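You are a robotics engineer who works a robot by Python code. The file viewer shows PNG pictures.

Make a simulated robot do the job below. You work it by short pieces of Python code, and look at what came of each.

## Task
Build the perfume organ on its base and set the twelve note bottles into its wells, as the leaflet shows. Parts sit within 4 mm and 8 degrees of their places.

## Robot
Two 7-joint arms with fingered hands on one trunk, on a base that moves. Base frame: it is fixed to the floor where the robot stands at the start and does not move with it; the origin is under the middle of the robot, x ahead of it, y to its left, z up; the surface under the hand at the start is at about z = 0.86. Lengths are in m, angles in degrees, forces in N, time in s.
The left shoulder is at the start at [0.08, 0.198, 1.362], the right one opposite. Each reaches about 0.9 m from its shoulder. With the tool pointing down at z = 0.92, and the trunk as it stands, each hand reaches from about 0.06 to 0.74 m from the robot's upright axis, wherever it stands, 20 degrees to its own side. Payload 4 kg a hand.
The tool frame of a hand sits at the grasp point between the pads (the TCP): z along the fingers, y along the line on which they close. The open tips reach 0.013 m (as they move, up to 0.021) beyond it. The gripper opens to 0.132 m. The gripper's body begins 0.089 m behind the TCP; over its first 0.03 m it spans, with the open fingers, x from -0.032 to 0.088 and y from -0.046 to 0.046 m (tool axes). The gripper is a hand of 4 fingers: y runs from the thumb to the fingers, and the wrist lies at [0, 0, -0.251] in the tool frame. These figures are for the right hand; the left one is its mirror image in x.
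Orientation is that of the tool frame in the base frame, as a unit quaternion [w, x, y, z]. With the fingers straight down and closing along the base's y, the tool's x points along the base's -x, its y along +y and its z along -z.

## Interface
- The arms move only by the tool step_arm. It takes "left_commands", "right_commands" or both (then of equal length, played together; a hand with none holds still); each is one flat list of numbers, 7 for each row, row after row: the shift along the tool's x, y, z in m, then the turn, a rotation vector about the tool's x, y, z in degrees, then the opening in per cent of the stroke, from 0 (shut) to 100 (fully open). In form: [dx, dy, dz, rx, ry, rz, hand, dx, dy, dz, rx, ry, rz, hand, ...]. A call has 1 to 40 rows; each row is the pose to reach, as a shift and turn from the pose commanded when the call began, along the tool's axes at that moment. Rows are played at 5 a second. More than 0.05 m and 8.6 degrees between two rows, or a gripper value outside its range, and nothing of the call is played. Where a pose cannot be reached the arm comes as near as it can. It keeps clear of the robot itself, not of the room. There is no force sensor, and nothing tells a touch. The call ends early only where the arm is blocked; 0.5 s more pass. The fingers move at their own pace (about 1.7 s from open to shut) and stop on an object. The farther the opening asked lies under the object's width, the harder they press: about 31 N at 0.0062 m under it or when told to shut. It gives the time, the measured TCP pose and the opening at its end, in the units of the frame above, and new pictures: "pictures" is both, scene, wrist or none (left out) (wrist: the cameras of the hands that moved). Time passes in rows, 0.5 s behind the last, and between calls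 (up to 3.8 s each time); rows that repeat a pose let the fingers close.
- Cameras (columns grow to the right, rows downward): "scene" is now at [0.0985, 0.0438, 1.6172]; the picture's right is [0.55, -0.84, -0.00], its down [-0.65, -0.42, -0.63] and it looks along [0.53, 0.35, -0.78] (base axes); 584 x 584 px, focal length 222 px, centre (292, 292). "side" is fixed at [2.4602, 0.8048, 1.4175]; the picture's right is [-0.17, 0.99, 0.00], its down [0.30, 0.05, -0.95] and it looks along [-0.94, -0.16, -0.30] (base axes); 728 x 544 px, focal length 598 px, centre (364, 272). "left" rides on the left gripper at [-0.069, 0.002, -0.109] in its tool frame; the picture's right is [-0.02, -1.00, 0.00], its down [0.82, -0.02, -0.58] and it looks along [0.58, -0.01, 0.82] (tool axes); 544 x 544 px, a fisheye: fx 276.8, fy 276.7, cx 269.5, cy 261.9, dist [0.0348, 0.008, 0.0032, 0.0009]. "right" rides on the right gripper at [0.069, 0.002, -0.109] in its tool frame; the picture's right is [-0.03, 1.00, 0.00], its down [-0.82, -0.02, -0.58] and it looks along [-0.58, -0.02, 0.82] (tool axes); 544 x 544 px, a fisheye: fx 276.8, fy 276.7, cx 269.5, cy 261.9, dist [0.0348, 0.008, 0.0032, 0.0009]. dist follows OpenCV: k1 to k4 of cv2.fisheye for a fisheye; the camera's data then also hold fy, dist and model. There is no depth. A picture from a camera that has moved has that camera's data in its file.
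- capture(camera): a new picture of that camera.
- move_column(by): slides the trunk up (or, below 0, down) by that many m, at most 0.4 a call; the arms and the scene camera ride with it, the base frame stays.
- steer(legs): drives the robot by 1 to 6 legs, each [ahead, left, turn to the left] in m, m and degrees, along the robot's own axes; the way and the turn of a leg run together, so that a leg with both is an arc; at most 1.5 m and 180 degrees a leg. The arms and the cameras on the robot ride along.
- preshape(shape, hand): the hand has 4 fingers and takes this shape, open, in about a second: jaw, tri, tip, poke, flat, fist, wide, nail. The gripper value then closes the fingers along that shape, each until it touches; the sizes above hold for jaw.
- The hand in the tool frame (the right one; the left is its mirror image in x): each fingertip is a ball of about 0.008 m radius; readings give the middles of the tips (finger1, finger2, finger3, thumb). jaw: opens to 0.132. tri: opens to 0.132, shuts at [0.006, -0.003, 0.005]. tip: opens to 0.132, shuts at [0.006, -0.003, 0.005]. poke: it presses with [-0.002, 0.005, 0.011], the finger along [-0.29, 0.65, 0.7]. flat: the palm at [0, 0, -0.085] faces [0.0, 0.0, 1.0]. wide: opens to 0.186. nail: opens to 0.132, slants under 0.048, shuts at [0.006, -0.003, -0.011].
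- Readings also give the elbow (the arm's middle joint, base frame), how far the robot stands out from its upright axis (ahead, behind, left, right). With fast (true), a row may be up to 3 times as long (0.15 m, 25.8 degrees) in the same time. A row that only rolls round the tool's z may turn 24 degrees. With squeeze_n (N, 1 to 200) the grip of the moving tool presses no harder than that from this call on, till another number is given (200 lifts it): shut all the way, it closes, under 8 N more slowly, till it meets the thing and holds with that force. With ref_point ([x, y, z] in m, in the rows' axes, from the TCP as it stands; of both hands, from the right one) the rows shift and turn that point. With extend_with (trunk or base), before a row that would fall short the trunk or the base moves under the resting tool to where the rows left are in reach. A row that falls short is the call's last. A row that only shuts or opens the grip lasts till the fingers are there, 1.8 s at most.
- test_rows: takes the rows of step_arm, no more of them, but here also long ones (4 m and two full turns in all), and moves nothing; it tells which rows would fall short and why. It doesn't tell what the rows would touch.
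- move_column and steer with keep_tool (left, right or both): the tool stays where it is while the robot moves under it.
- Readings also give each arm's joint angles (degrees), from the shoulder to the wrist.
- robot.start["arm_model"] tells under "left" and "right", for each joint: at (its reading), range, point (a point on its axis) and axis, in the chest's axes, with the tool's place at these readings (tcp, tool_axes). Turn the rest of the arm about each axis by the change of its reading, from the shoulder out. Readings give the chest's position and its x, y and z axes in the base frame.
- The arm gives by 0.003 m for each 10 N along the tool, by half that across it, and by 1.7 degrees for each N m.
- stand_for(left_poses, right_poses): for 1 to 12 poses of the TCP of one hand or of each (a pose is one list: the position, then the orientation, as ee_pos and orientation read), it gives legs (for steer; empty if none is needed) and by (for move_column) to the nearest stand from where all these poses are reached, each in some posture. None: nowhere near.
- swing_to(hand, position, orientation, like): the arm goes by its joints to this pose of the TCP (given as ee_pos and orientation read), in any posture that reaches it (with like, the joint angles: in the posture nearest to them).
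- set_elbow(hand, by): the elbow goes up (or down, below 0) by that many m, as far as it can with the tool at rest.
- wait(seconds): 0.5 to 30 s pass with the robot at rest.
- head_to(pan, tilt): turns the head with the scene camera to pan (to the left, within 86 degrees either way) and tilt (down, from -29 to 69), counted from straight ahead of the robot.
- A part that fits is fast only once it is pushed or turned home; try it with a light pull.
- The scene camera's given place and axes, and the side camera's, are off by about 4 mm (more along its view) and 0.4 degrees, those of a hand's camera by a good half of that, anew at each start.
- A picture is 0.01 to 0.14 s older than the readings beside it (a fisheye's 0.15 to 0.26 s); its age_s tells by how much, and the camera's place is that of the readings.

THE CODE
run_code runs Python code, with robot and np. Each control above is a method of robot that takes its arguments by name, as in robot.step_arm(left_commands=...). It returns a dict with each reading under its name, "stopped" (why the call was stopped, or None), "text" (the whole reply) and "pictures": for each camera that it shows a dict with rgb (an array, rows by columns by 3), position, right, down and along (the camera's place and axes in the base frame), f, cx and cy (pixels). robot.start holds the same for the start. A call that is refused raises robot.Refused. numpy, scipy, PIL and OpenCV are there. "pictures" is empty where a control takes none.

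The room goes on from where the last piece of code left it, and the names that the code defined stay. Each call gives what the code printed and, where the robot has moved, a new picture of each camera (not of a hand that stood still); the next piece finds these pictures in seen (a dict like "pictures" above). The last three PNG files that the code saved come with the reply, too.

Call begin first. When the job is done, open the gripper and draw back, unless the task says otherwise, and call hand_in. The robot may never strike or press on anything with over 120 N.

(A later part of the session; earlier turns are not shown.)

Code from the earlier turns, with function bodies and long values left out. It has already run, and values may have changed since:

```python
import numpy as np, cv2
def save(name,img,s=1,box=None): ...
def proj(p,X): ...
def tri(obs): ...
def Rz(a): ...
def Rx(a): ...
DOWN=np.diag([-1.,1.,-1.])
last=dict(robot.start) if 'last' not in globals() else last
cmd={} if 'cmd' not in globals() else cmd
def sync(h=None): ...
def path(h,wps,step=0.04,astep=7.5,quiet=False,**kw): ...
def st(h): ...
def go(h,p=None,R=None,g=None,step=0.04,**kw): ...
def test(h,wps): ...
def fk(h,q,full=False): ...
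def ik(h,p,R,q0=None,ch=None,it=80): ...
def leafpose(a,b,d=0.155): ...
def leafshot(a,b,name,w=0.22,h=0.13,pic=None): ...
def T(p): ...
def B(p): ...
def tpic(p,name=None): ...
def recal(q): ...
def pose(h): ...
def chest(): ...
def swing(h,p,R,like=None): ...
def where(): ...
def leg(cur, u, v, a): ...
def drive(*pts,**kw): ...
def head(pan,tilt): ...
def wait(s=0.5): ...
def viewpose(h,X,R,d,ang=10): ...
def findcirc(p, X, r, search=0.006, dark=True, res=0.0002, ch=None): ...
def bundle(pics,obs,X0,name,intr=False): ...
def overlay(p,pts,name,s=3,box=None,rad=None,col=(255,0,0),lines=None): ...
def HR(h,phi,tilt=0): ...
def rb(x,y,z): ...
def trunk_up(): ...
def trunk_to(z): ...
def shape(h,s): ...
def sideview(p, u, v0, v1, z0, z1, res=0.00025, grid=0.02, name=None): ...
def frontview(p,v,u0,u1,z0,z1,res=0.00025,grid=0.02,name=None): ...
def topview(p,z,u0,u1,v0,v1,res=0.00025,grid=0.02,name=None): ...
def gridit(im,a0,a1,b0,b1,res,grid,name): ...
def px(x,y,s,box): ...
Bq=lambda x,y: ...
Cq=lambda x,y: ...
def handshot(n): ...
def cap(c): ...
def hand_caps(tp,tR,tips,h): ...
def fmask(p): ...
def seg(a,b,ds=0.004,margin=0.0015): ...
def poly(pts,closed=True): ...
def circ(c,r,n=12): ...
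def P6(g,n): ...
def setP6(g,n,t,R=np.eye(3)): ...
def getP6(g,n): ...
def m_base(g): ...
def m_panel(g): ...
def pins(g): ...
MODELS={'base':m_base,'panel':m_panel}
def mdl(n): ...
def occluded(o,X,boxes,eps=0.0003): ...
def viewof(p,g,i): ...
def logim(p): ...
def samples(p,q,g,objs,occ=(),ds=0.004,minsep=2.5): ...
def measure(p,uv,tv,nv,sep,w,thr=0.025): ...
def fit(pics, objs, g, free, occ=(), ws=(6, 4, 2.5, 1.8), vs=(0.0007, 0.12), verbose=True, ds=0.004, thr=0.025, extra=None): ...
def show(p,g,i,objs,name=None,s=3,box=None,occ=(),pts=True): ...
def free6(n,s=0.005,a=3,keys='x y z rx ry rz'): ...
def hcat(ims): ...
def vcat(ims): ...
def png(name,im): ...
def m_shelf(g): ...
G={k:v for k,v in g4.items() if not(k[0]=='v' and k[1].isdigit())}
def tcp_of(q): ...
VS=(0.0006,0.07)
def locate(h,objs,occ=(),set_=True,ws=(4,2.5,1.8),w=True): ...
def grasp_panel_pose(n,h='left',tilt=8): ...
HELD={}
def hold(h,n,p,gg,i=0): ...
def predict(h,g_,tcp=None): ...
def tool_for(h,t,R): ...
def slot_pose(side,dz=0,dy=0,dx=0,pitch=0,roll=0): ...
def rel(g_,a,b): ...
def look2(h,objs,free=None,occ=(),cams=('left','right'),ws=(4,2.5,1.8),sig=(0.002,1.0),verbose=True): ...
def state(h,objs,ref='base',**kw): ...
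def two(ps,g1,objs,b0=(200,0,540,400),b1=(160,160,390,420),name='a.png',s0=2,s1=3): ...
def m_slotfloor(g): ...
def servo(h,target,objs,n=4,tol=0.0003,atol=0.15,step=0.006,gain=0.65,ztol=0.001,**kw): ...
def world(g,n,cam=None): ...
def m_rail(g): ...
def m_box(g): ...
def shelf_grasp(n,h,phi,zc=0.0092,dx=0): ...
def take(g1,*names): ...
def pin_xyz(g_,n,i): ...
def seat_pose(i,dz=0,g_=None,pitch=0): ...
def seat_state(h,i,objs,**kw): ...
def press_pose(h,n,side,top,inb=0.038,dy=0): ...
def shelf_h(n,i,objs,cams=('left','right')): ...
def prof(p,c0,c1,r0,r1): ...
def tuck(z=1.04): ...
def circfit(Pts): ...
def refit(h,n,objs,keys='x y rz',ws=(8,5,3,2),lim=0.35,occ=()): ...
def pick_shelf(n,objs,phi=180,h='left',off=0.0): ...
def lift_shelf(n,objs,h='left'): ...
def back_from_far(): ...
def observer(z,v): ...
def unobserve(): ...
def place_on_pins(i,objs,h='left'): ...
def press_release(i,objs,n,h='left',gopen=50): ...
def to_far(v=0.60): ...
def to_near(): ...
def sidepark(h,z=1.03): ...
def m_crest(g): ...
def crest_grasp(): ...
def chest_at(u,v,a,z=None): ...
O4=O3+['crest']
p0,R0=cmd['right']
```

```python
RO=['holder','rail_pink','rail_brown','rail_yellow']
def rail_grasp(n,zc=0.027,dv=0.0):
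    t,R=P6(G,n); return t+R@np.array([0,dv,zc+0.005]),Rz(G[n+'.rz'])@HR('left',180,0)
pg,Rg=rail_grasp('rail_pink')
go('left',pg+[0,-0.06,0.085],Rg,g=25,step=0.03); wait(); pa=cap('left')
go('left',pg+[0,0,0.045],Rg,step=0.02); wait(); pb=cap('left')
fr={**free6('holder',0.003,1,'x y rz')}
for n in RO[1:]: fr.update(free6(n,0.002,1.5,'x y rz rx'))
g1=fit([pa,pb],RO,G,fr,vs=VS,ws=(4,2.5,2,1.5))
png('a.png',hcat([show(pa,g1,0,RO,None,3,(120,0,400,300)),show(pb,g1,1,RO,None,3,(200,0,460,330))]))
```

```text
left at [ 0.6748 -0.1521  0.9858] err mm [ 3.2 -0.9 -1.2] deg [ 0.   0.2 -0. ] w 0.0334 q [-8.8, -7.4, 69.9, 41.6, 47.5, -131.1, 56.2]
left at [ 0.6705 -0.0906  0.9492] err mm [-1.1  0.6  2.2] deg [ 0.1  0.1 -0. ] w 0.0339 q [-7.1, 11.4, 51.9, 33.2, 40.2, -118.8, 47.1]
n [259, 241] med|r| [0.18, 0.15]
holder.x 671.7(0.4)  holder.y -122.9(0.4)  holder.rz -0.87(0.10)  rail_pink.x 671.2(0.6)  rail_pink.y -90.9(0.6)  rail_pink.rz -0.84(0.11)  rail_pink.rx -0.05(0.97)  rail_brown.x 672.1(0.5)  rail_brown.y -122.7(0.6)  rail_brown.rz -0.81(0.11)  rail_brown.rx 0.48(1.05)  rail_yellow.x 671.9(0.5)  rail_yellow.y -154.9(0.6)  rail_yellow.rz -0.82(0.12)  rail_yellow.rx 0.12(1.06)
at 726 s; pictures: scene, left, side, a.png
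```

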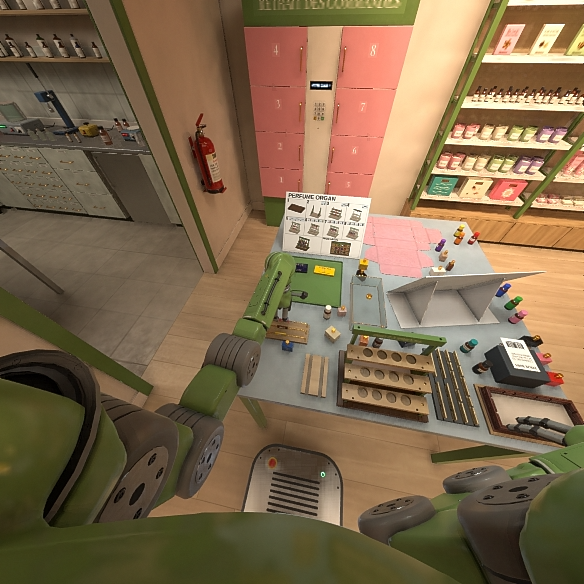

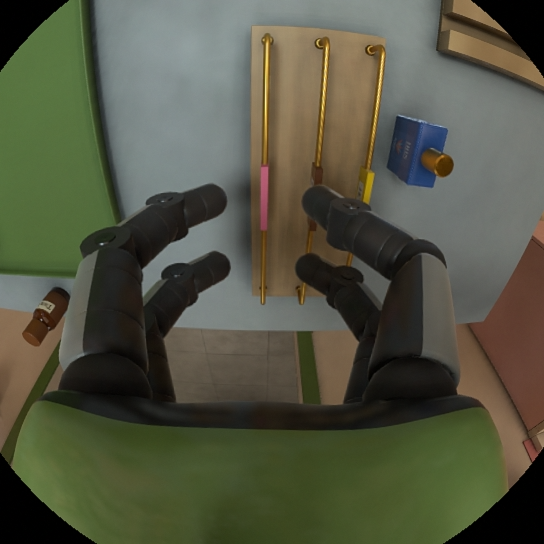

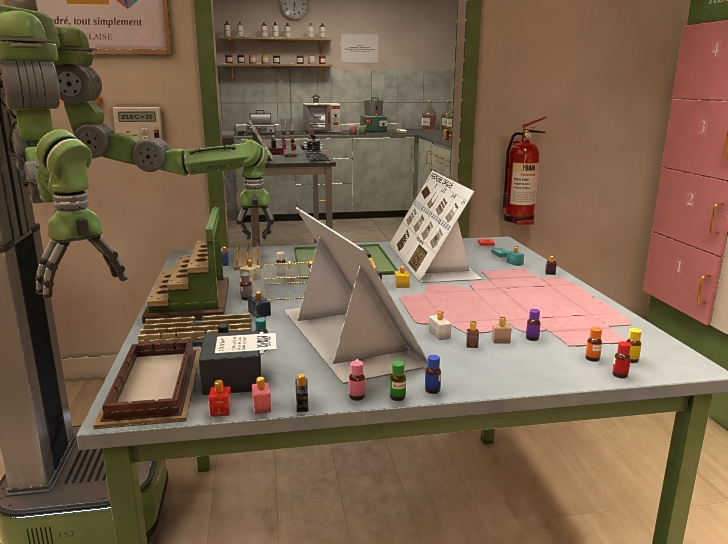

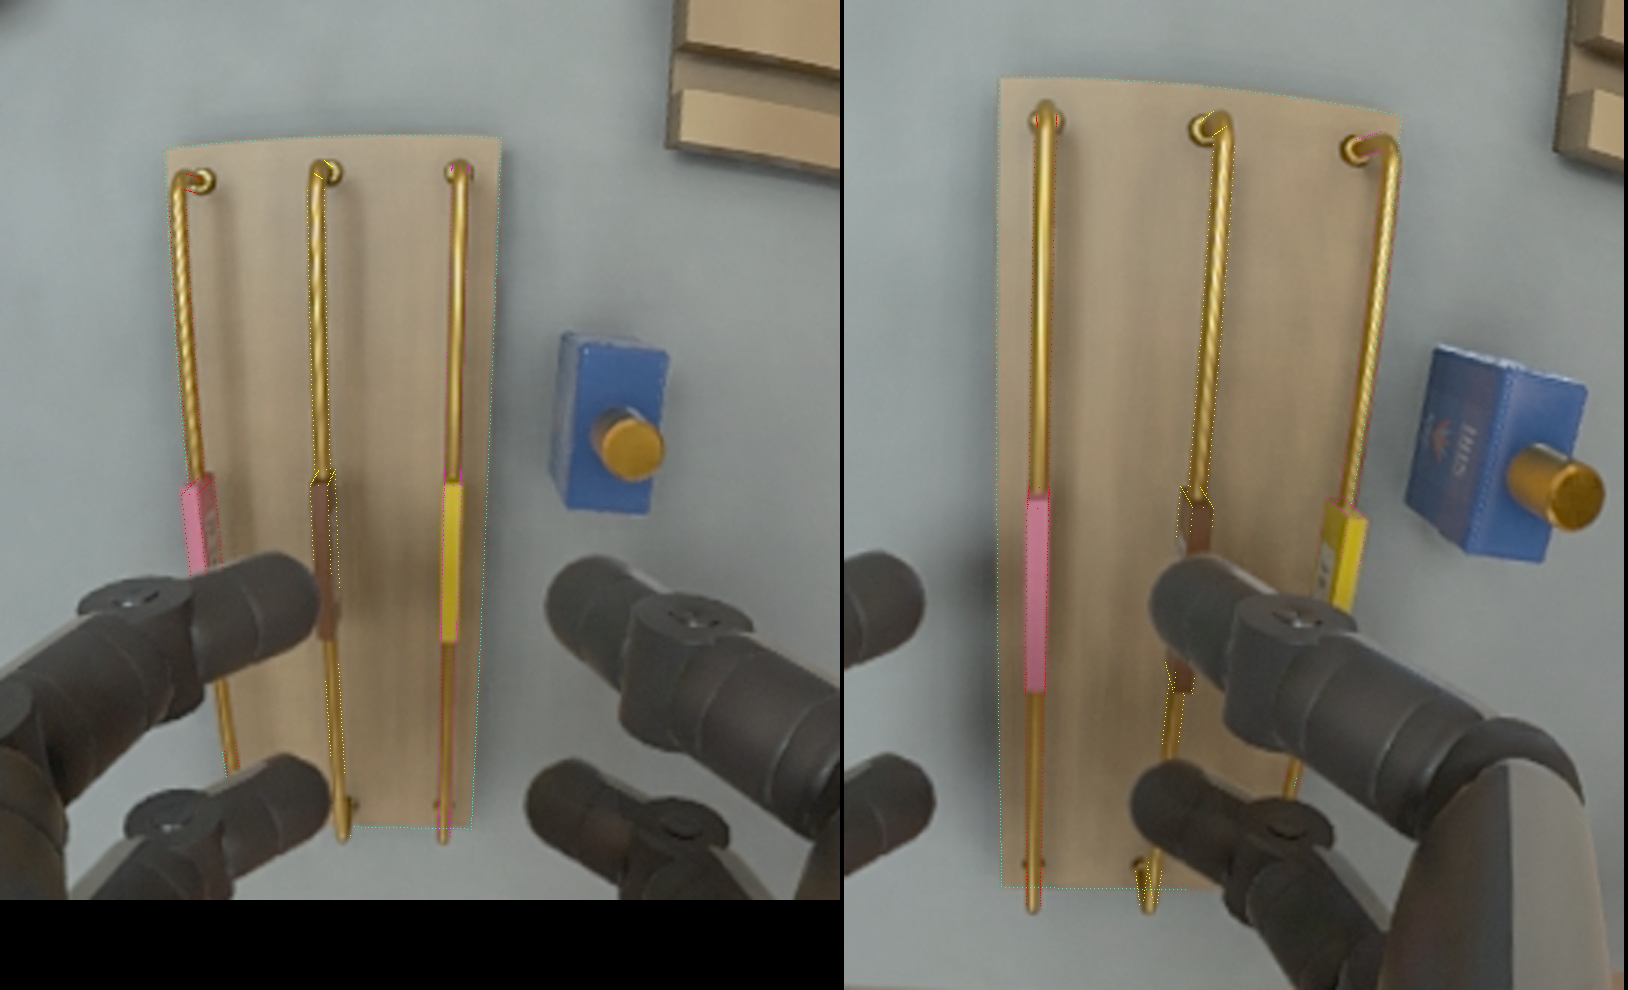

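```python
take(g1,*RO)
qa,qb=viewof(pa,g1,0),viewof(pb,g1,1)
A=[(582,343),(668,352),(650,513),(567,508),(633,448)]; Bp=[(1507,365),(1586,385),(1545,562),(1470,552),(1575,497)]
PERF=[]
for a,b in zip(A,Bp):
    X,e=tri([(qa,((a[0]+.5)/3-.5+120,(a[1]+.5)/3-.5)),(qb,((b[0]-844+.5)/3-.5+200,(b[1]+.5)/3-.5))]); print(X,e); PERF.append(X)
def tipshow(p,s=4,box=(130,160,400,330),r=0.008):
    im=cv2.resize(p['rgb'][box[1]:box[3],box[0]:box[2]],None,fx=s,fy=s,interpolation=cv2.INTER_CUBIC); im=(255*(im/255.)**0.6).astype(np.uint8)
    q=viewof(p,G,99); tp,tR=tcp_of(q); tips=p['hands'][p['cam']][1]
    for t in tips:
        X=tp+tR@t; dv=X-q['position']; d=np.linalg.norm(dv); e1=np.cross(dv,[0.3,0.5,0.8]); e1/=np.linalg.norm(e1); e2=np.cross(dv/d,e1); th=np.linspace(0,6.283,90)[:,None]
        for u_ in proj(q,X+r*(e1*np.cos(th)+e2*np.sin(th))):
            c=((u_-box[:2]+0.5)*s-0.5).round().astype(int)
            if 0<=c[0]<im.shape[1] and 0<=c[1]<im.shape[0]: im[c[1],c[0]]=(255,0,0)
    return im
png('a.png',vcat([tipshow(pa),tipshow(pb)])); print(pa['hands']['left'][1]*1000,pb['hands']['left'][1]*1000)
```

```text
[ 0.7271 -0.1844  0.8972] [0.1, 0.2]
[ 0.7261 -0.2051  0.896 ] [0.1, 0.1]
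[ 0.6859 -0.2043  0.8972] [0.2, 0.2]
[ 0.6871 -0.183   0.8999] [0.1, 0.1]
[ 0.7063 -0.194   0.9167] [0.4, 0.4]
[[-17.5  24.6   5. ]
 [ 17.8  24.9   5. ]
 [ 19.2 -24.7   4.4]
 [-18.9 -24.9   5.5]] [[-18.4  24.9   4.9]
 [ 17.8  24.9   5. ]
 [ 19.2 -24.7   4.4]
 [-18.9 -24.9   5.5]]
at 726 s; pictures: a.png
```

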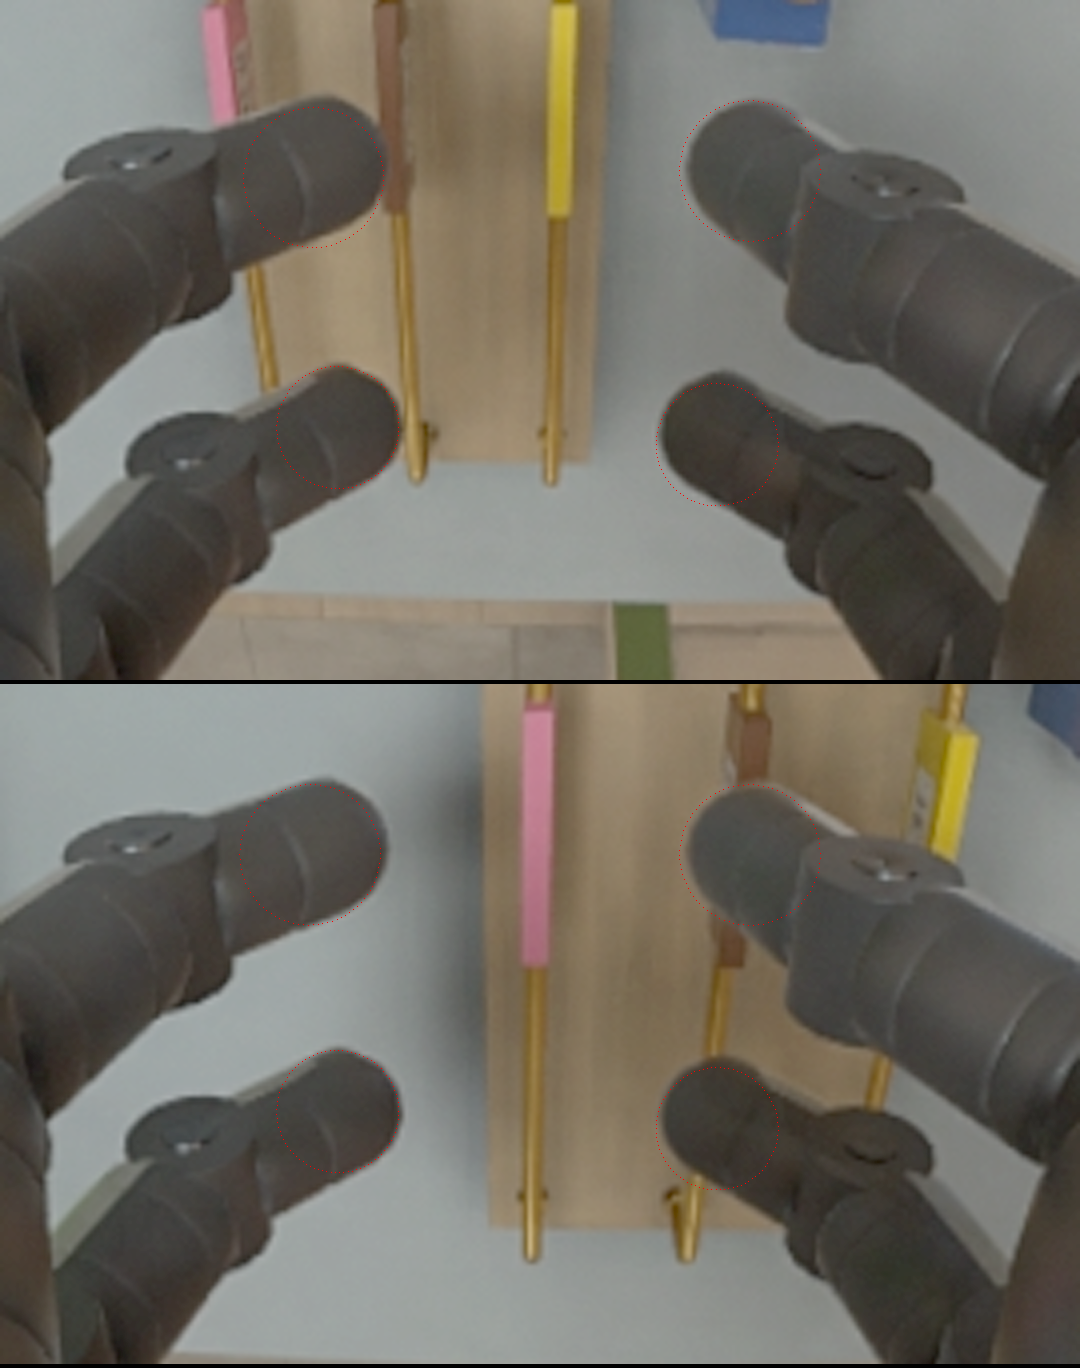

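```python
def refit_rail(n,objs,ws=(2.5,2,1.5)):
    wait(); p=cap('left'); g1=fit([p],objs,G,free6(n,0.0007,1.0,'x y rx'),vs=VS,ws=ws,verbose=False)
    tp,tR=tcp_of(viewof(p,g1,0)); print(' refit',n,((getP6(g1,n)-getP6(G,n))*[1000,1000,1000,1,1,1]).round(1),'n',len(fit.r[0]),'med',round(float(np.median(np.abs(fit.r[0]))),2),'tcp-cmd',((tp-cmd['left'][0])*1000).round(1),'tcp in rail',(P6(g1,n)[1].T@(tp-P6(g1,n)[0])*1000).round(1))
    take(g1,n); cmd['left']=(tp,tR); return p,g1
n='rail_pink'
go('left',g=8.5)
for dz in (0.018,0.008,0.0):
    p,g1=refit_rail(n,RO); pg,Rg=rail_grasp(n,0.027,0.0012); go('left',pg+[0,0,dz],Rg,step=0.003 if dz<0.005 else 0.007,quiet=True)
p,g1=refit_rail(n,RO)
show(p,g1,0,RO,'a.png',3,(120,0,440,360))
```

```text
left at [ 0.6708 -0.0922  0.9482] err mm [-0.8 -1.   1.2] deg [ 0.1  0.1 -0. ] w 0.0104 q [-7.0, 11.4, 51.8, 33.2, 40.1, -118.7, 46.9]
 refit rail_pink [0.  0.1 0.  0.1 0.  0. ] n 216 med 0.16 tcp-cmd [-1.2  0.5  1.4] tcp in rail [-0.9  0.1 78.4]
 refit rail_pink [ 0.1 -0.1  0.  -0.   0.   0. ] n 235 med 0.2 tcp-cmd [ 2.3 -0.2 -1.3] tcp in rail [ 2.2  1.1 48.7]
 refit rail_pink [0.1 0.  0.  0.1 0.  0. ] n 222 med 0.21 tcp-cmd [-0.4  0.6  0.4] tcp in rail [-0.5  1.8 40.4]
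 refit rail_pink [ 0.1 -0.8  0.   0.7  0.   0. ] n 190 med 0.18 tcp-cmd [ 0.1 -0.5  1.5] tcp in rail [-0.   1.9 33.4]
at 733 s; pictures: scene, left, side, a.png
```

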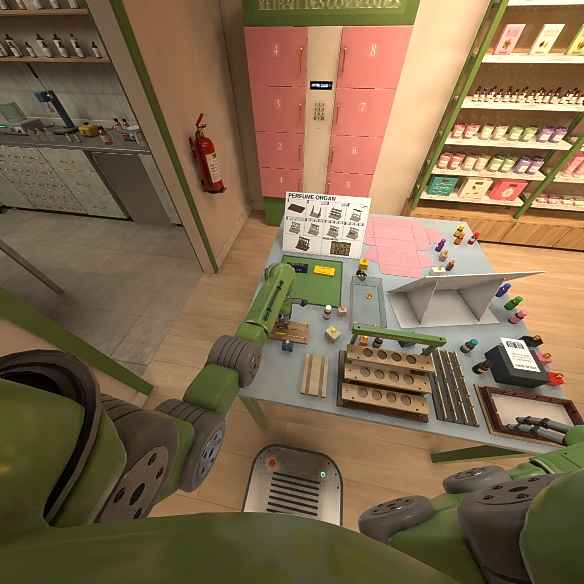

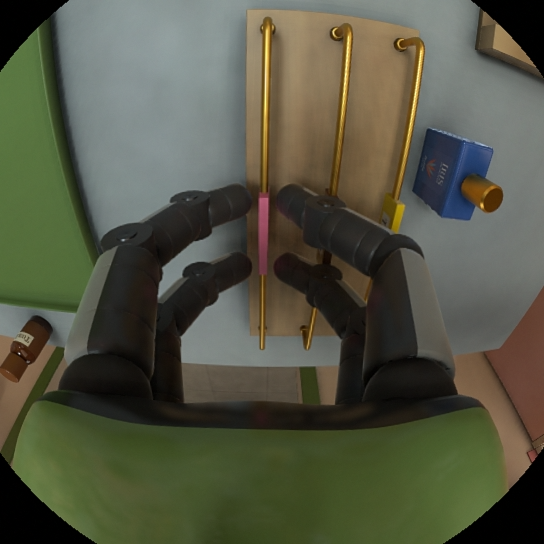

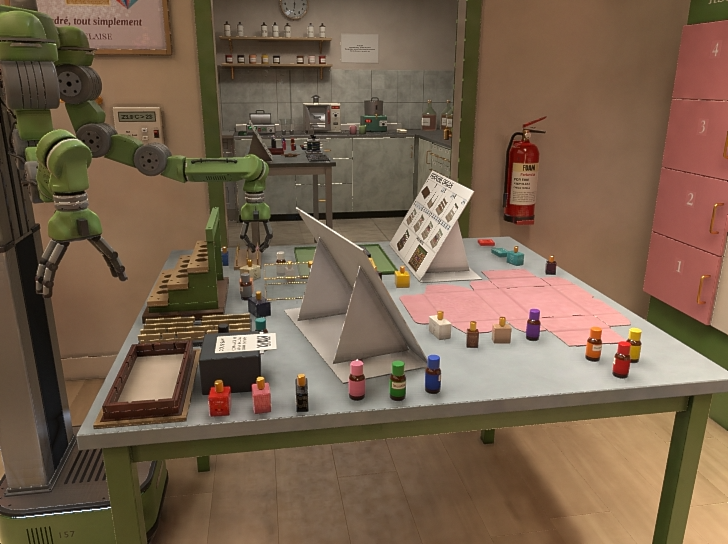

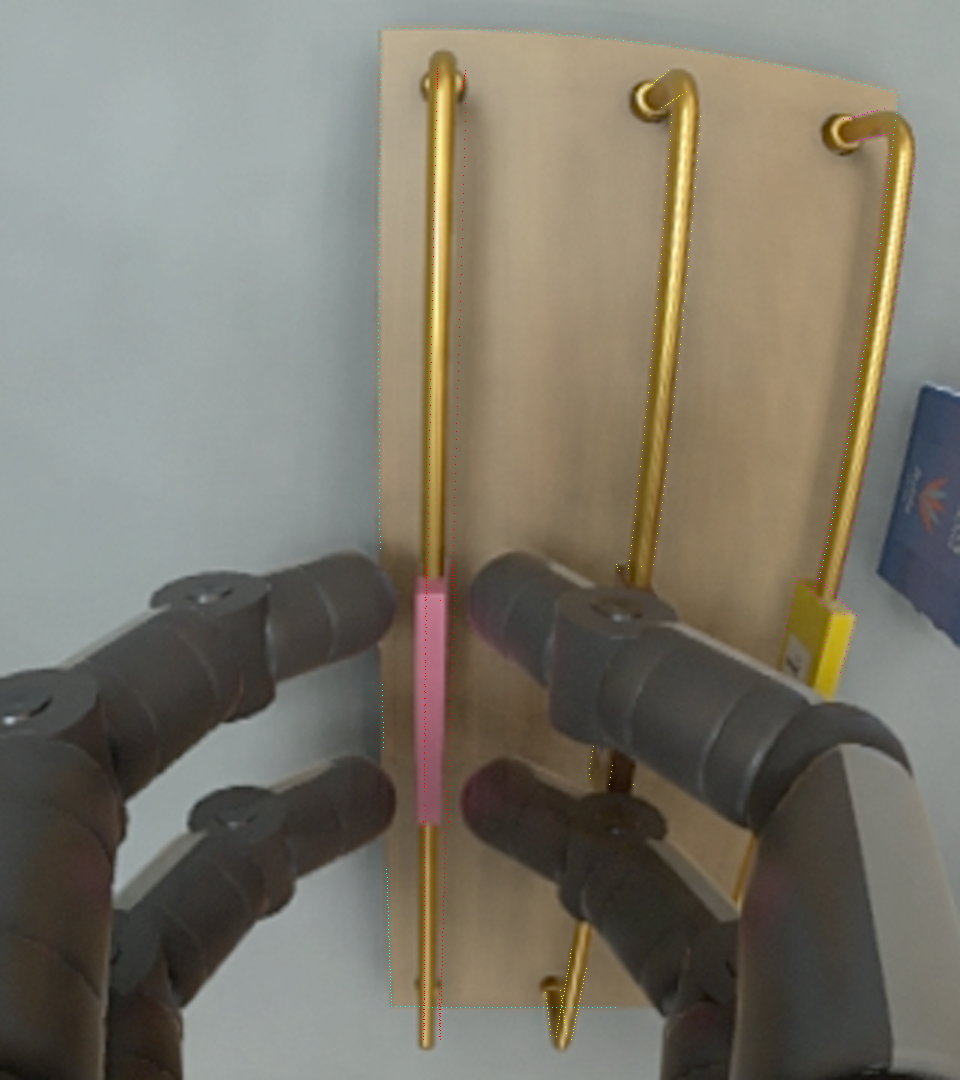

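```python
G['rail_pink.y']+=0.0008+0.0003; G['rail_pink.rx']-=0.7
go('left',cmd['left'][0]+[0,0,-0.001],step=0.001,quiet=True)
go('left',g=0,squeeze_n=15)
wait(); pc=cap('left')
p0=cmd['left'][0]; path('left',[(p0+[0,0,0.016],None,None,0.003)])
wait(); pd=cap('left')
png('a.png',hcat([cv2.resize(p['rgb'][0:360,180:400],None,fx=3,fy=3,interpolation=cv2.INTER_CUBIC) for p in (pc,pd)]))
save('b.png',cap('side'),8,(215,215,305,285))
```

```text
left at [ 0.6695 -0.094   0.9016] err mm [-2.  -3.7 -0.9] deg [ 0.1  0.  -0.1] w 0.0012 q [-6.9, 13.8, 44.1, 32.4, 35.8, -109.7, 42.1]
left at [ 0.6706 -0.0924  0.917 ] err mm [-0.9 -2.2 -1.5] deg [ 0.1  0.  -0.1] w 0.0013 q [-6.9, 12.7, 46.6, 33.8, 37.8, -113.8, 44.1]
at 737 s; pictures: scene, left, side, a.png, b.png
```

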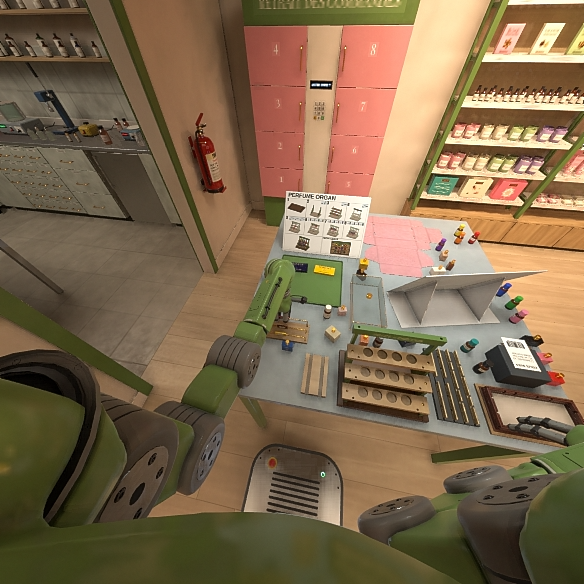

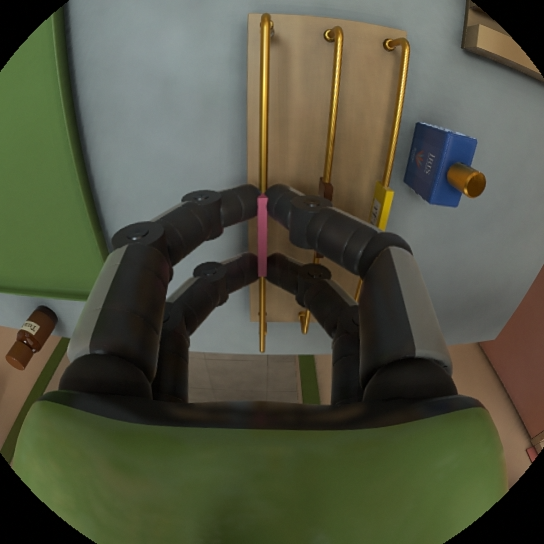

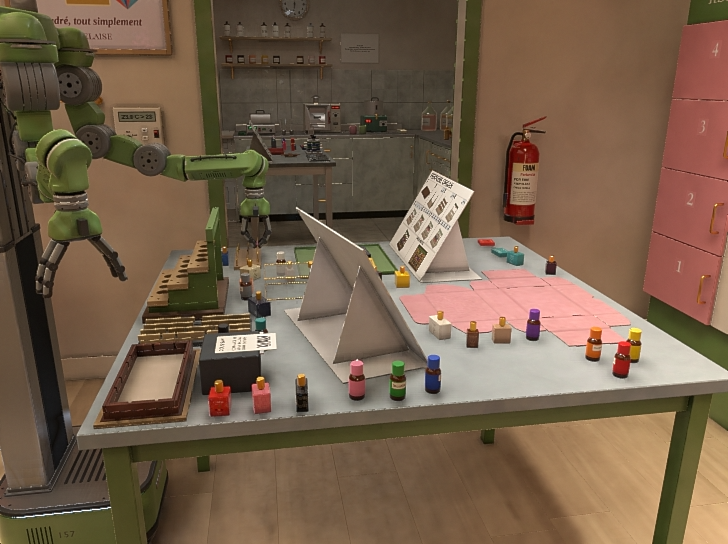

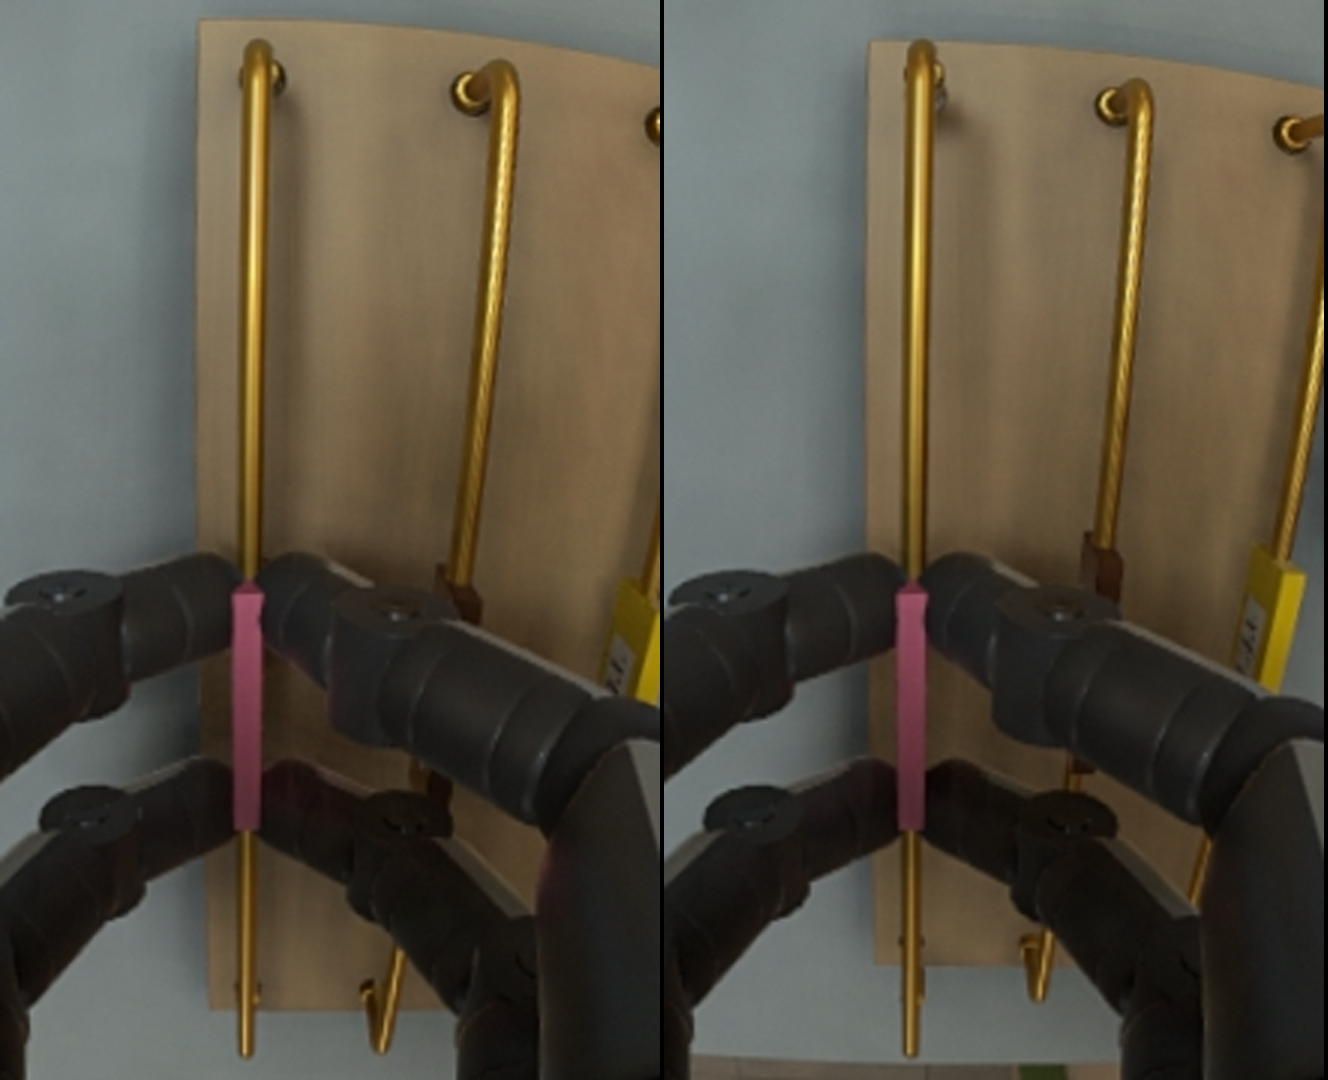

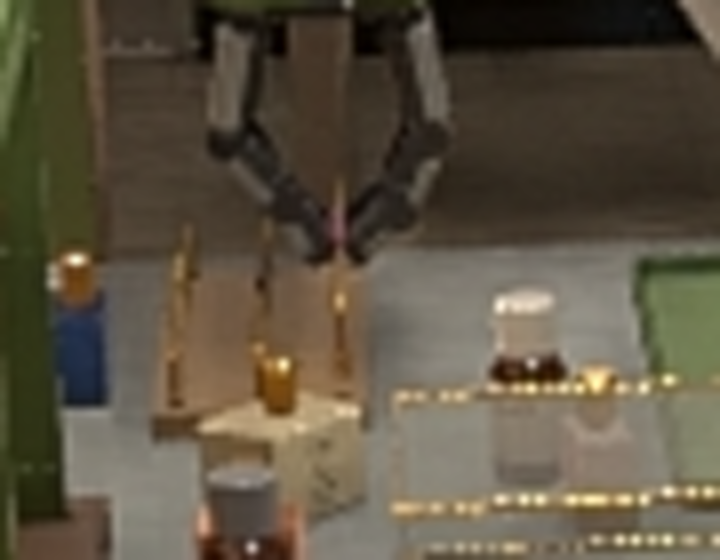

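```python
pg,Rg=rail_grasp('rail_pink'); HELD['left']=('rail_pink',np.array([0,0,0.0322]),DOWN.copy())
p0=cmd['left'][0]; path('left',[(p0+[0,0,0.07],None,None,0.015),(rb(0.48,0.2,1.03),HR('left',180),None,0.03)],quiet=True)
drive((0.80,-0.87,90),(1.02,-0.88,90))
def rail_seat(i,dz=0,roll=0,g_=None):
    t,R=P6(g_ or G,'shelf_%d'%i); return t+R@np.array([0,G['sRy'],G['st']])+[0,0,dz],Rz((g_ or G)['shelf_%d.rz'%i])@Rx(roll)
def obs_diag(X,phi=130,tilt=28,d=0.11,dz=0.012):
    return np.array([X[0]-d*np.cos(np.radians(phi-5)),X[1]-d*np.sin(np.radians(phi-5)),X[2]+dz]),HR('right',phi,tilt)
t,R=rail_seat(2,0.04); pt,Rt=tool_for('left',t+[0,-0.035,0],R)
test('left',[(pt+[-0.08,-0.05,0.01],Rt),(pt,Rt),(pt+[0,0.035,-0.04],Rt)])
po,Ro=obs_diag(rail_seat(2)[0]+[0.096,0,0]); print(po)
test('right',[(rb(0.42,-0.42,1.03),HR('right',75,0)),([1.30,-0.40,1.0],HR('right',115,20)),(po,Ro)])
print(ik('right',po,Ro))
```

```text
robot [ 0.796 -0.872 90.1  ] out [0.536, 0.275, 0.275, 0.626]
robot [ 1.022 -0.884 89.9  ] out [0.539, 0.275, 0.275, 0.627]
every row is in reach
left fingertips at the last pose, as now bent (base frame): [[1.092, 0.086, 0.979], [1.058, 0.074, 0.98], [1.063, 0.061, 0.98], [1.098, 0.073, 0.979]]
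[ 1.1981 -0.389   0.9643]
every row is in reach
right fingertips at the last pose, as now bent (base frame): [[1.232, -0.028, 0.951], [1.205, -0.012, 0.968], [1.279, 0.116, 0.969], [1.306, 0.1, 0.952]]
(array([  8.9589, -16.2797,  33.146 ,  97.0394, 162.    , 115.9149,   7.4871]), np.float64(0.00010058908550446368))
at 744 s; pictures: scene, right, left, side
```

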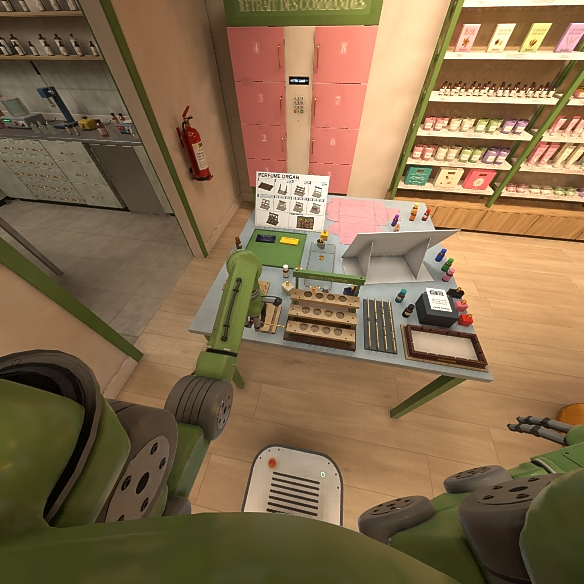

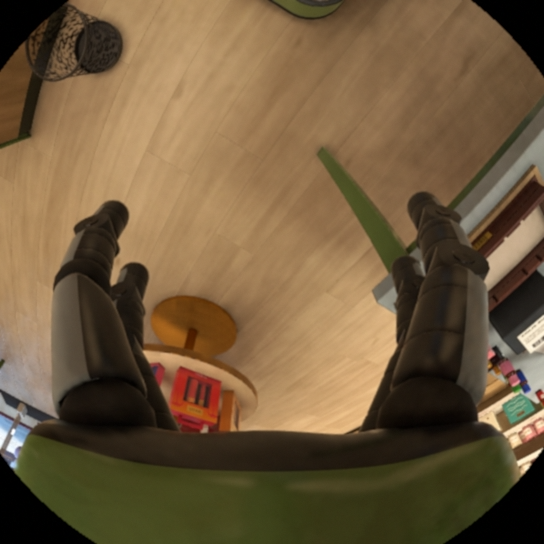

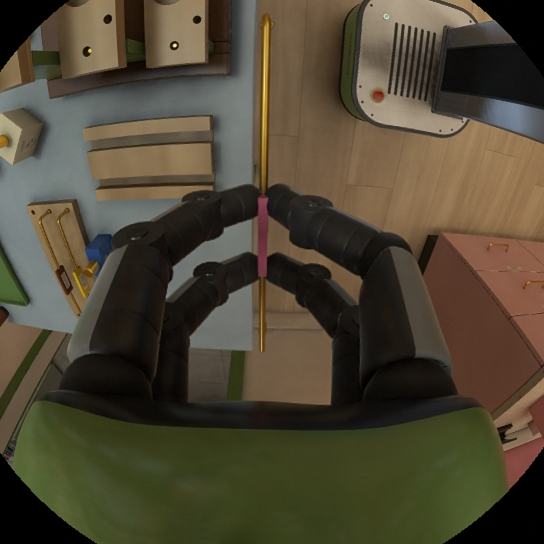

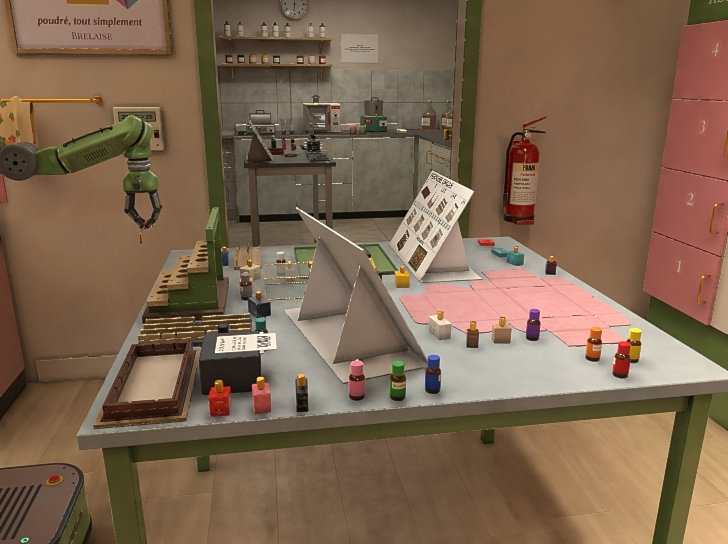

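```python
path('left',[(pt+[-0.08,-0.05,0.01],Rt),(pt,Rt)],step=0.03)
path('right',[(rb(0.42,-0.42,1.03),HR('right',75,0)),([1.30,-0.40,1.0],HR('right',115,20)),(po,Ro)],step=0.035)
OP=O4+['rail_pink']
ps,g1=look2('left',OP,ws=(4,2.5,1.8))
two(ps,g1,OP,(150,0,400,420),(180,230,420,430),s0=2,s1=5)
save('b.png',ps[1],6,(200,250,420,420))
```

```text
left at [ 1.0401 -0.3359  1.0246] err mm [ 1.1 -2.   0.1] deg [0.  0.1 0.1] w 0.0014 q [-24.8, 12.0, 67.6, 22.5, 45.5, -127.7, 69.5]
right at [ 1.1968 -0.3907  0.965 ] err mm [-1.3 -1.7  0.7] deg [-0.1 -0.4 -0. ] w 0.1316 q [9.4, -27.6, 52.3, 85.0, 165.0, 110.1, 8.4]
n [608, 829] med|r| [0.29, 0.41]
rail_pink.x 1039.7(0.5)  rail_pink.y -334.5(0.4)  rail_pink.z 992.6(0.9)  rail_pink.rx 0.01(0.89)  rail_pink.ry -0.05(0.69)  rail_pink.rz -1.08(0.10)
at 752 s; pictures: scene, right, left, side, a.png, b.png
```

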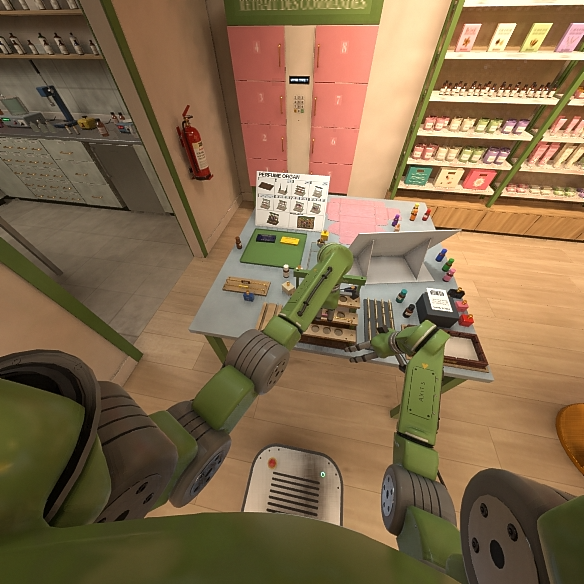

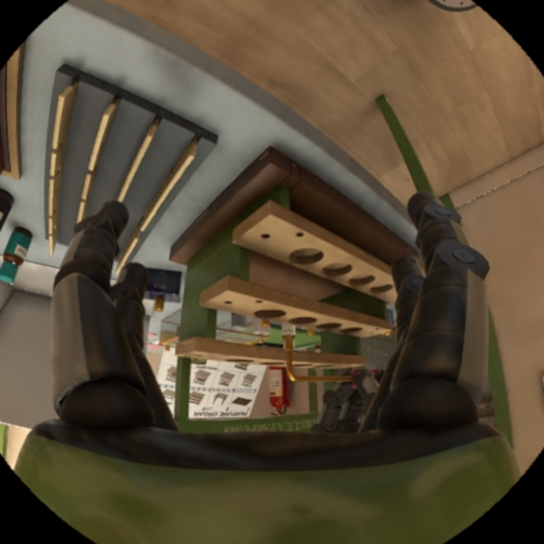

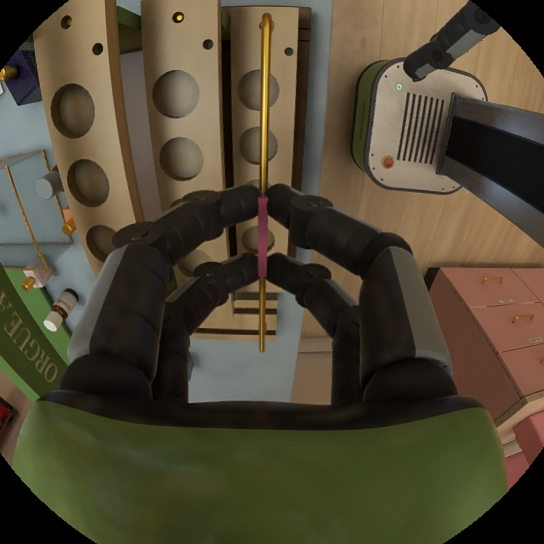

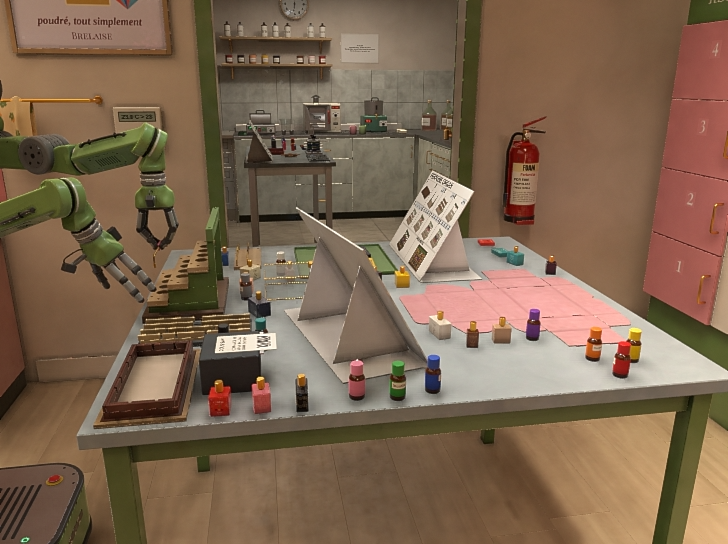

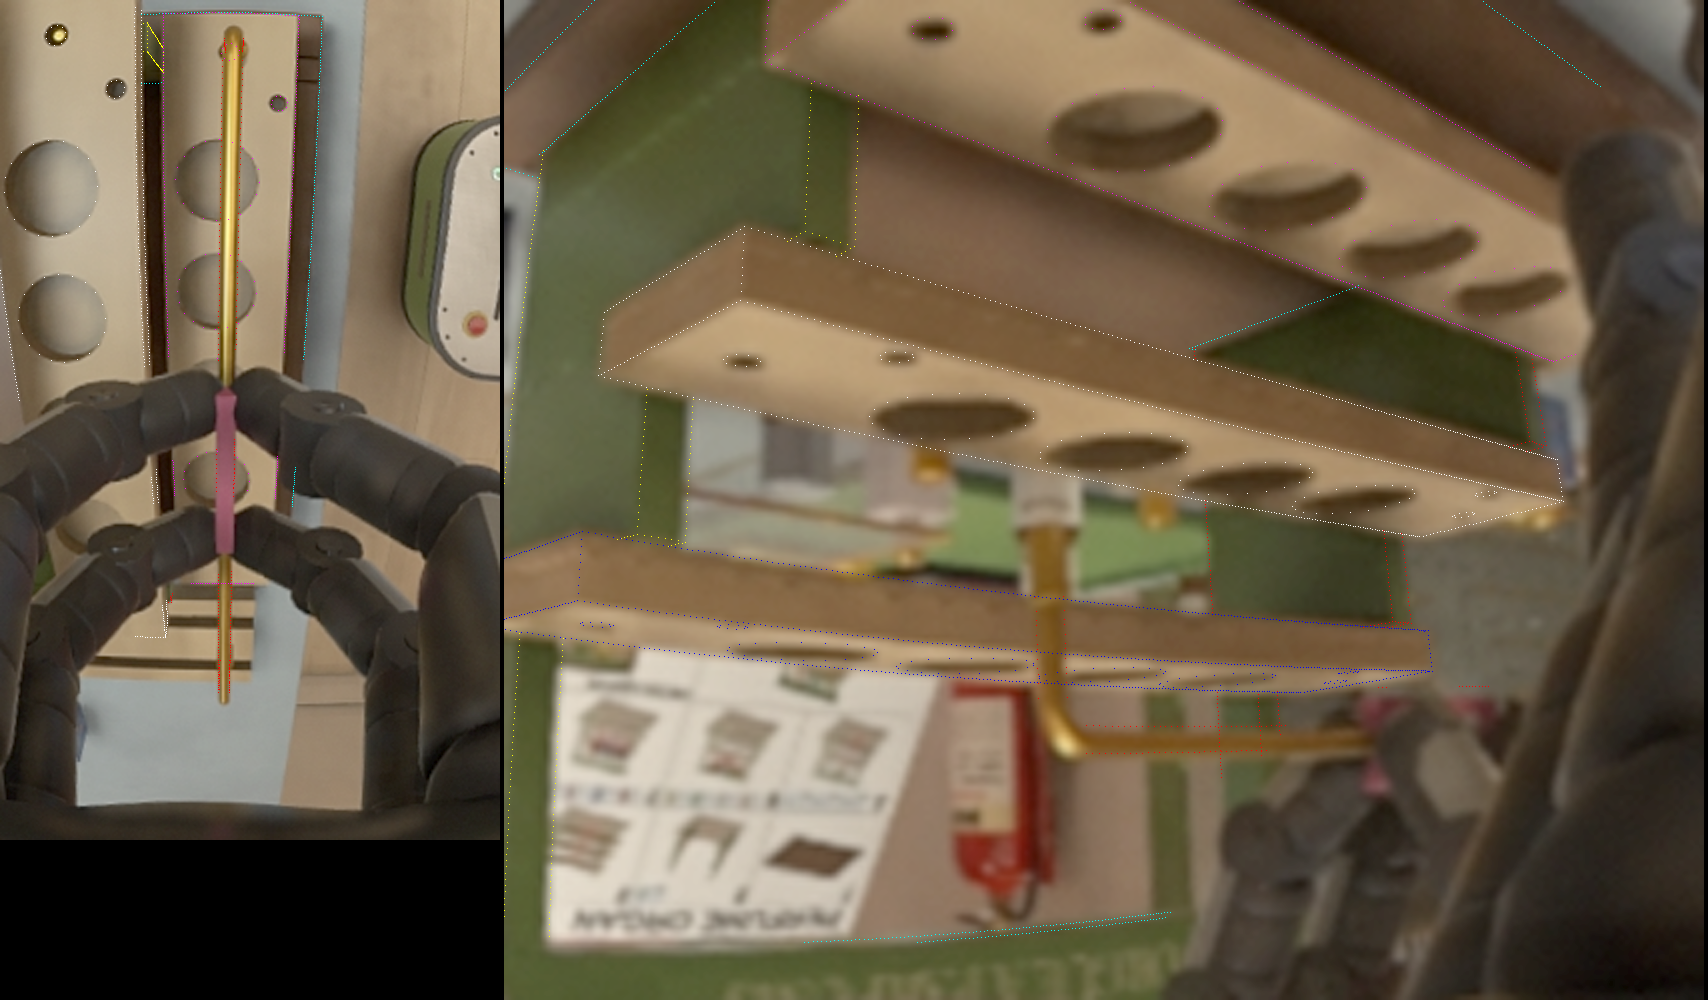

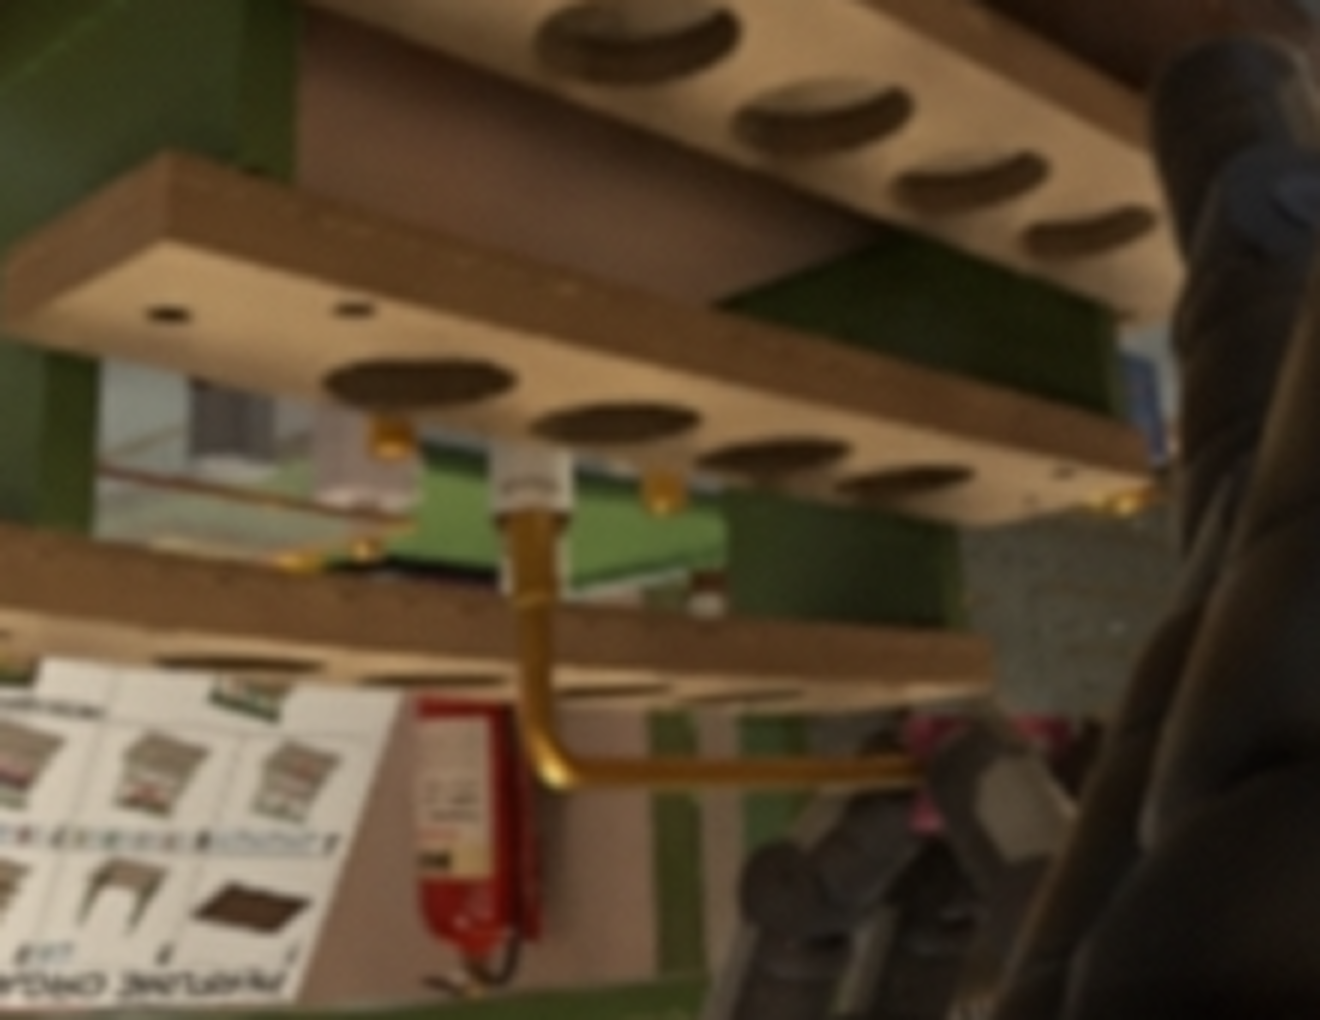

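```python
def m_rail(g):
    # origin: midway between the legs, at the top of the pins
    s=g['sRS']/2; hh=g['rh']; r=g['rr']; a,b=g['rpl']/2,g['rpt']/2; z0,z1=hh-g['rph']/2,hh+g['rph']/2
    E=poly([(-a,-b,z1),(a,-b,z1),(a,b,z1),(-a,b,z1)])+poly([(-a,-b,z0),(a,-b,z0),(a,b,z0),(-a,b,z0)])+[((i*a,j*b,z0),(i*a,j*b,z1)) for i in(-1,1) for j in(-1,1)]
    Cy=[((a+0.001,0,hh),(s-0.006,0,hh),r),((-a-0.001,0,hh),(-s+0.006,0,hh),r)]
    for k in(-1,1):
        for i in range(5): Cy.append(((k*s,0,0.001+i*0.0027),(k*s,0,0.005+i*0.0027),r))
        for i in range(4): Cy.append(((k*s,0,-0.009+i*0.0016),(k*s,0,-0.005+i*0.0016),g['rpr']))
    return E,[((-a,-b,z0),(a,b,z1))],Cy
MODELS['rail']=m_rail
G.update(rh=0.021,rph=0.0158,rpr=0.0026,rpn=0.010)
for n in('rail_brown','rail_yellow'): G[n+'.z']+=0.0025
HELD['left']=('rail_pink',np.array([0,0,0.0275]),DOWN.copy())
ps,g1=look2('left',OP,ws=(3,2,1.5,1.5),free={'rpr':0.0003},sig=(0.0015,1.0)); hold('left','rail_pink',ps[0],g1)
def legshow(p,g_,i,n,objs,k=1,s=8,hw=28):
    q=viewof(p,g_,i); t,R=P6(g_,n); c=proj(q,t+R@[k*0.096,0,0.002])[0].round().astype(int)
    box=(max(0,c[0]-hw),max(0,c[1]-hw-8),c[0]+hw,c[1]+hw+8); im=show(p,g_,i,objs,None,s,box)
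    for X in (t+R@[k*0.096,0,0],t+R@[k*0.096,0,-G['rpn']]):
        u_=((proj(q,X)[0]-box[:2]+0.5)*s-0.5).round().astype(int); cv2.drawMarker(im,tuple(int(x) for x in u_),(0,255,0),cv2.MARKER_CROSS,9,1)
    return im
png('a.png',hcat([legshow(ps[1],g1,1,'rail_pink',OP,s=10,hw=32),legshow(ps[0],g1,0,'rail_pink',OP,1,s=10,hw=20),legshow(ps[0],g1,0,'rail_pink',OP,-1,s=10,hw=20)]))
```

```text
n [604, 844] med|r| [0.28, 0.4]
rail_pink.x 1039.1(0.4)  rail_pink.y -334.5(0.3)  rail_pink.z 995.7(0.8)  rail_pink.rx 0.03(0.80)  rail_pink.ry 0.44(0.64)  rail_pink.rz -1.05(0.11)  rpr 2.6(0.2)
in hand [-0.0006 -0.0003  0.029 ] [ 179.9907   -0.3923 -179.8382]
at 752 s; pictures: scene, side, a.png
```

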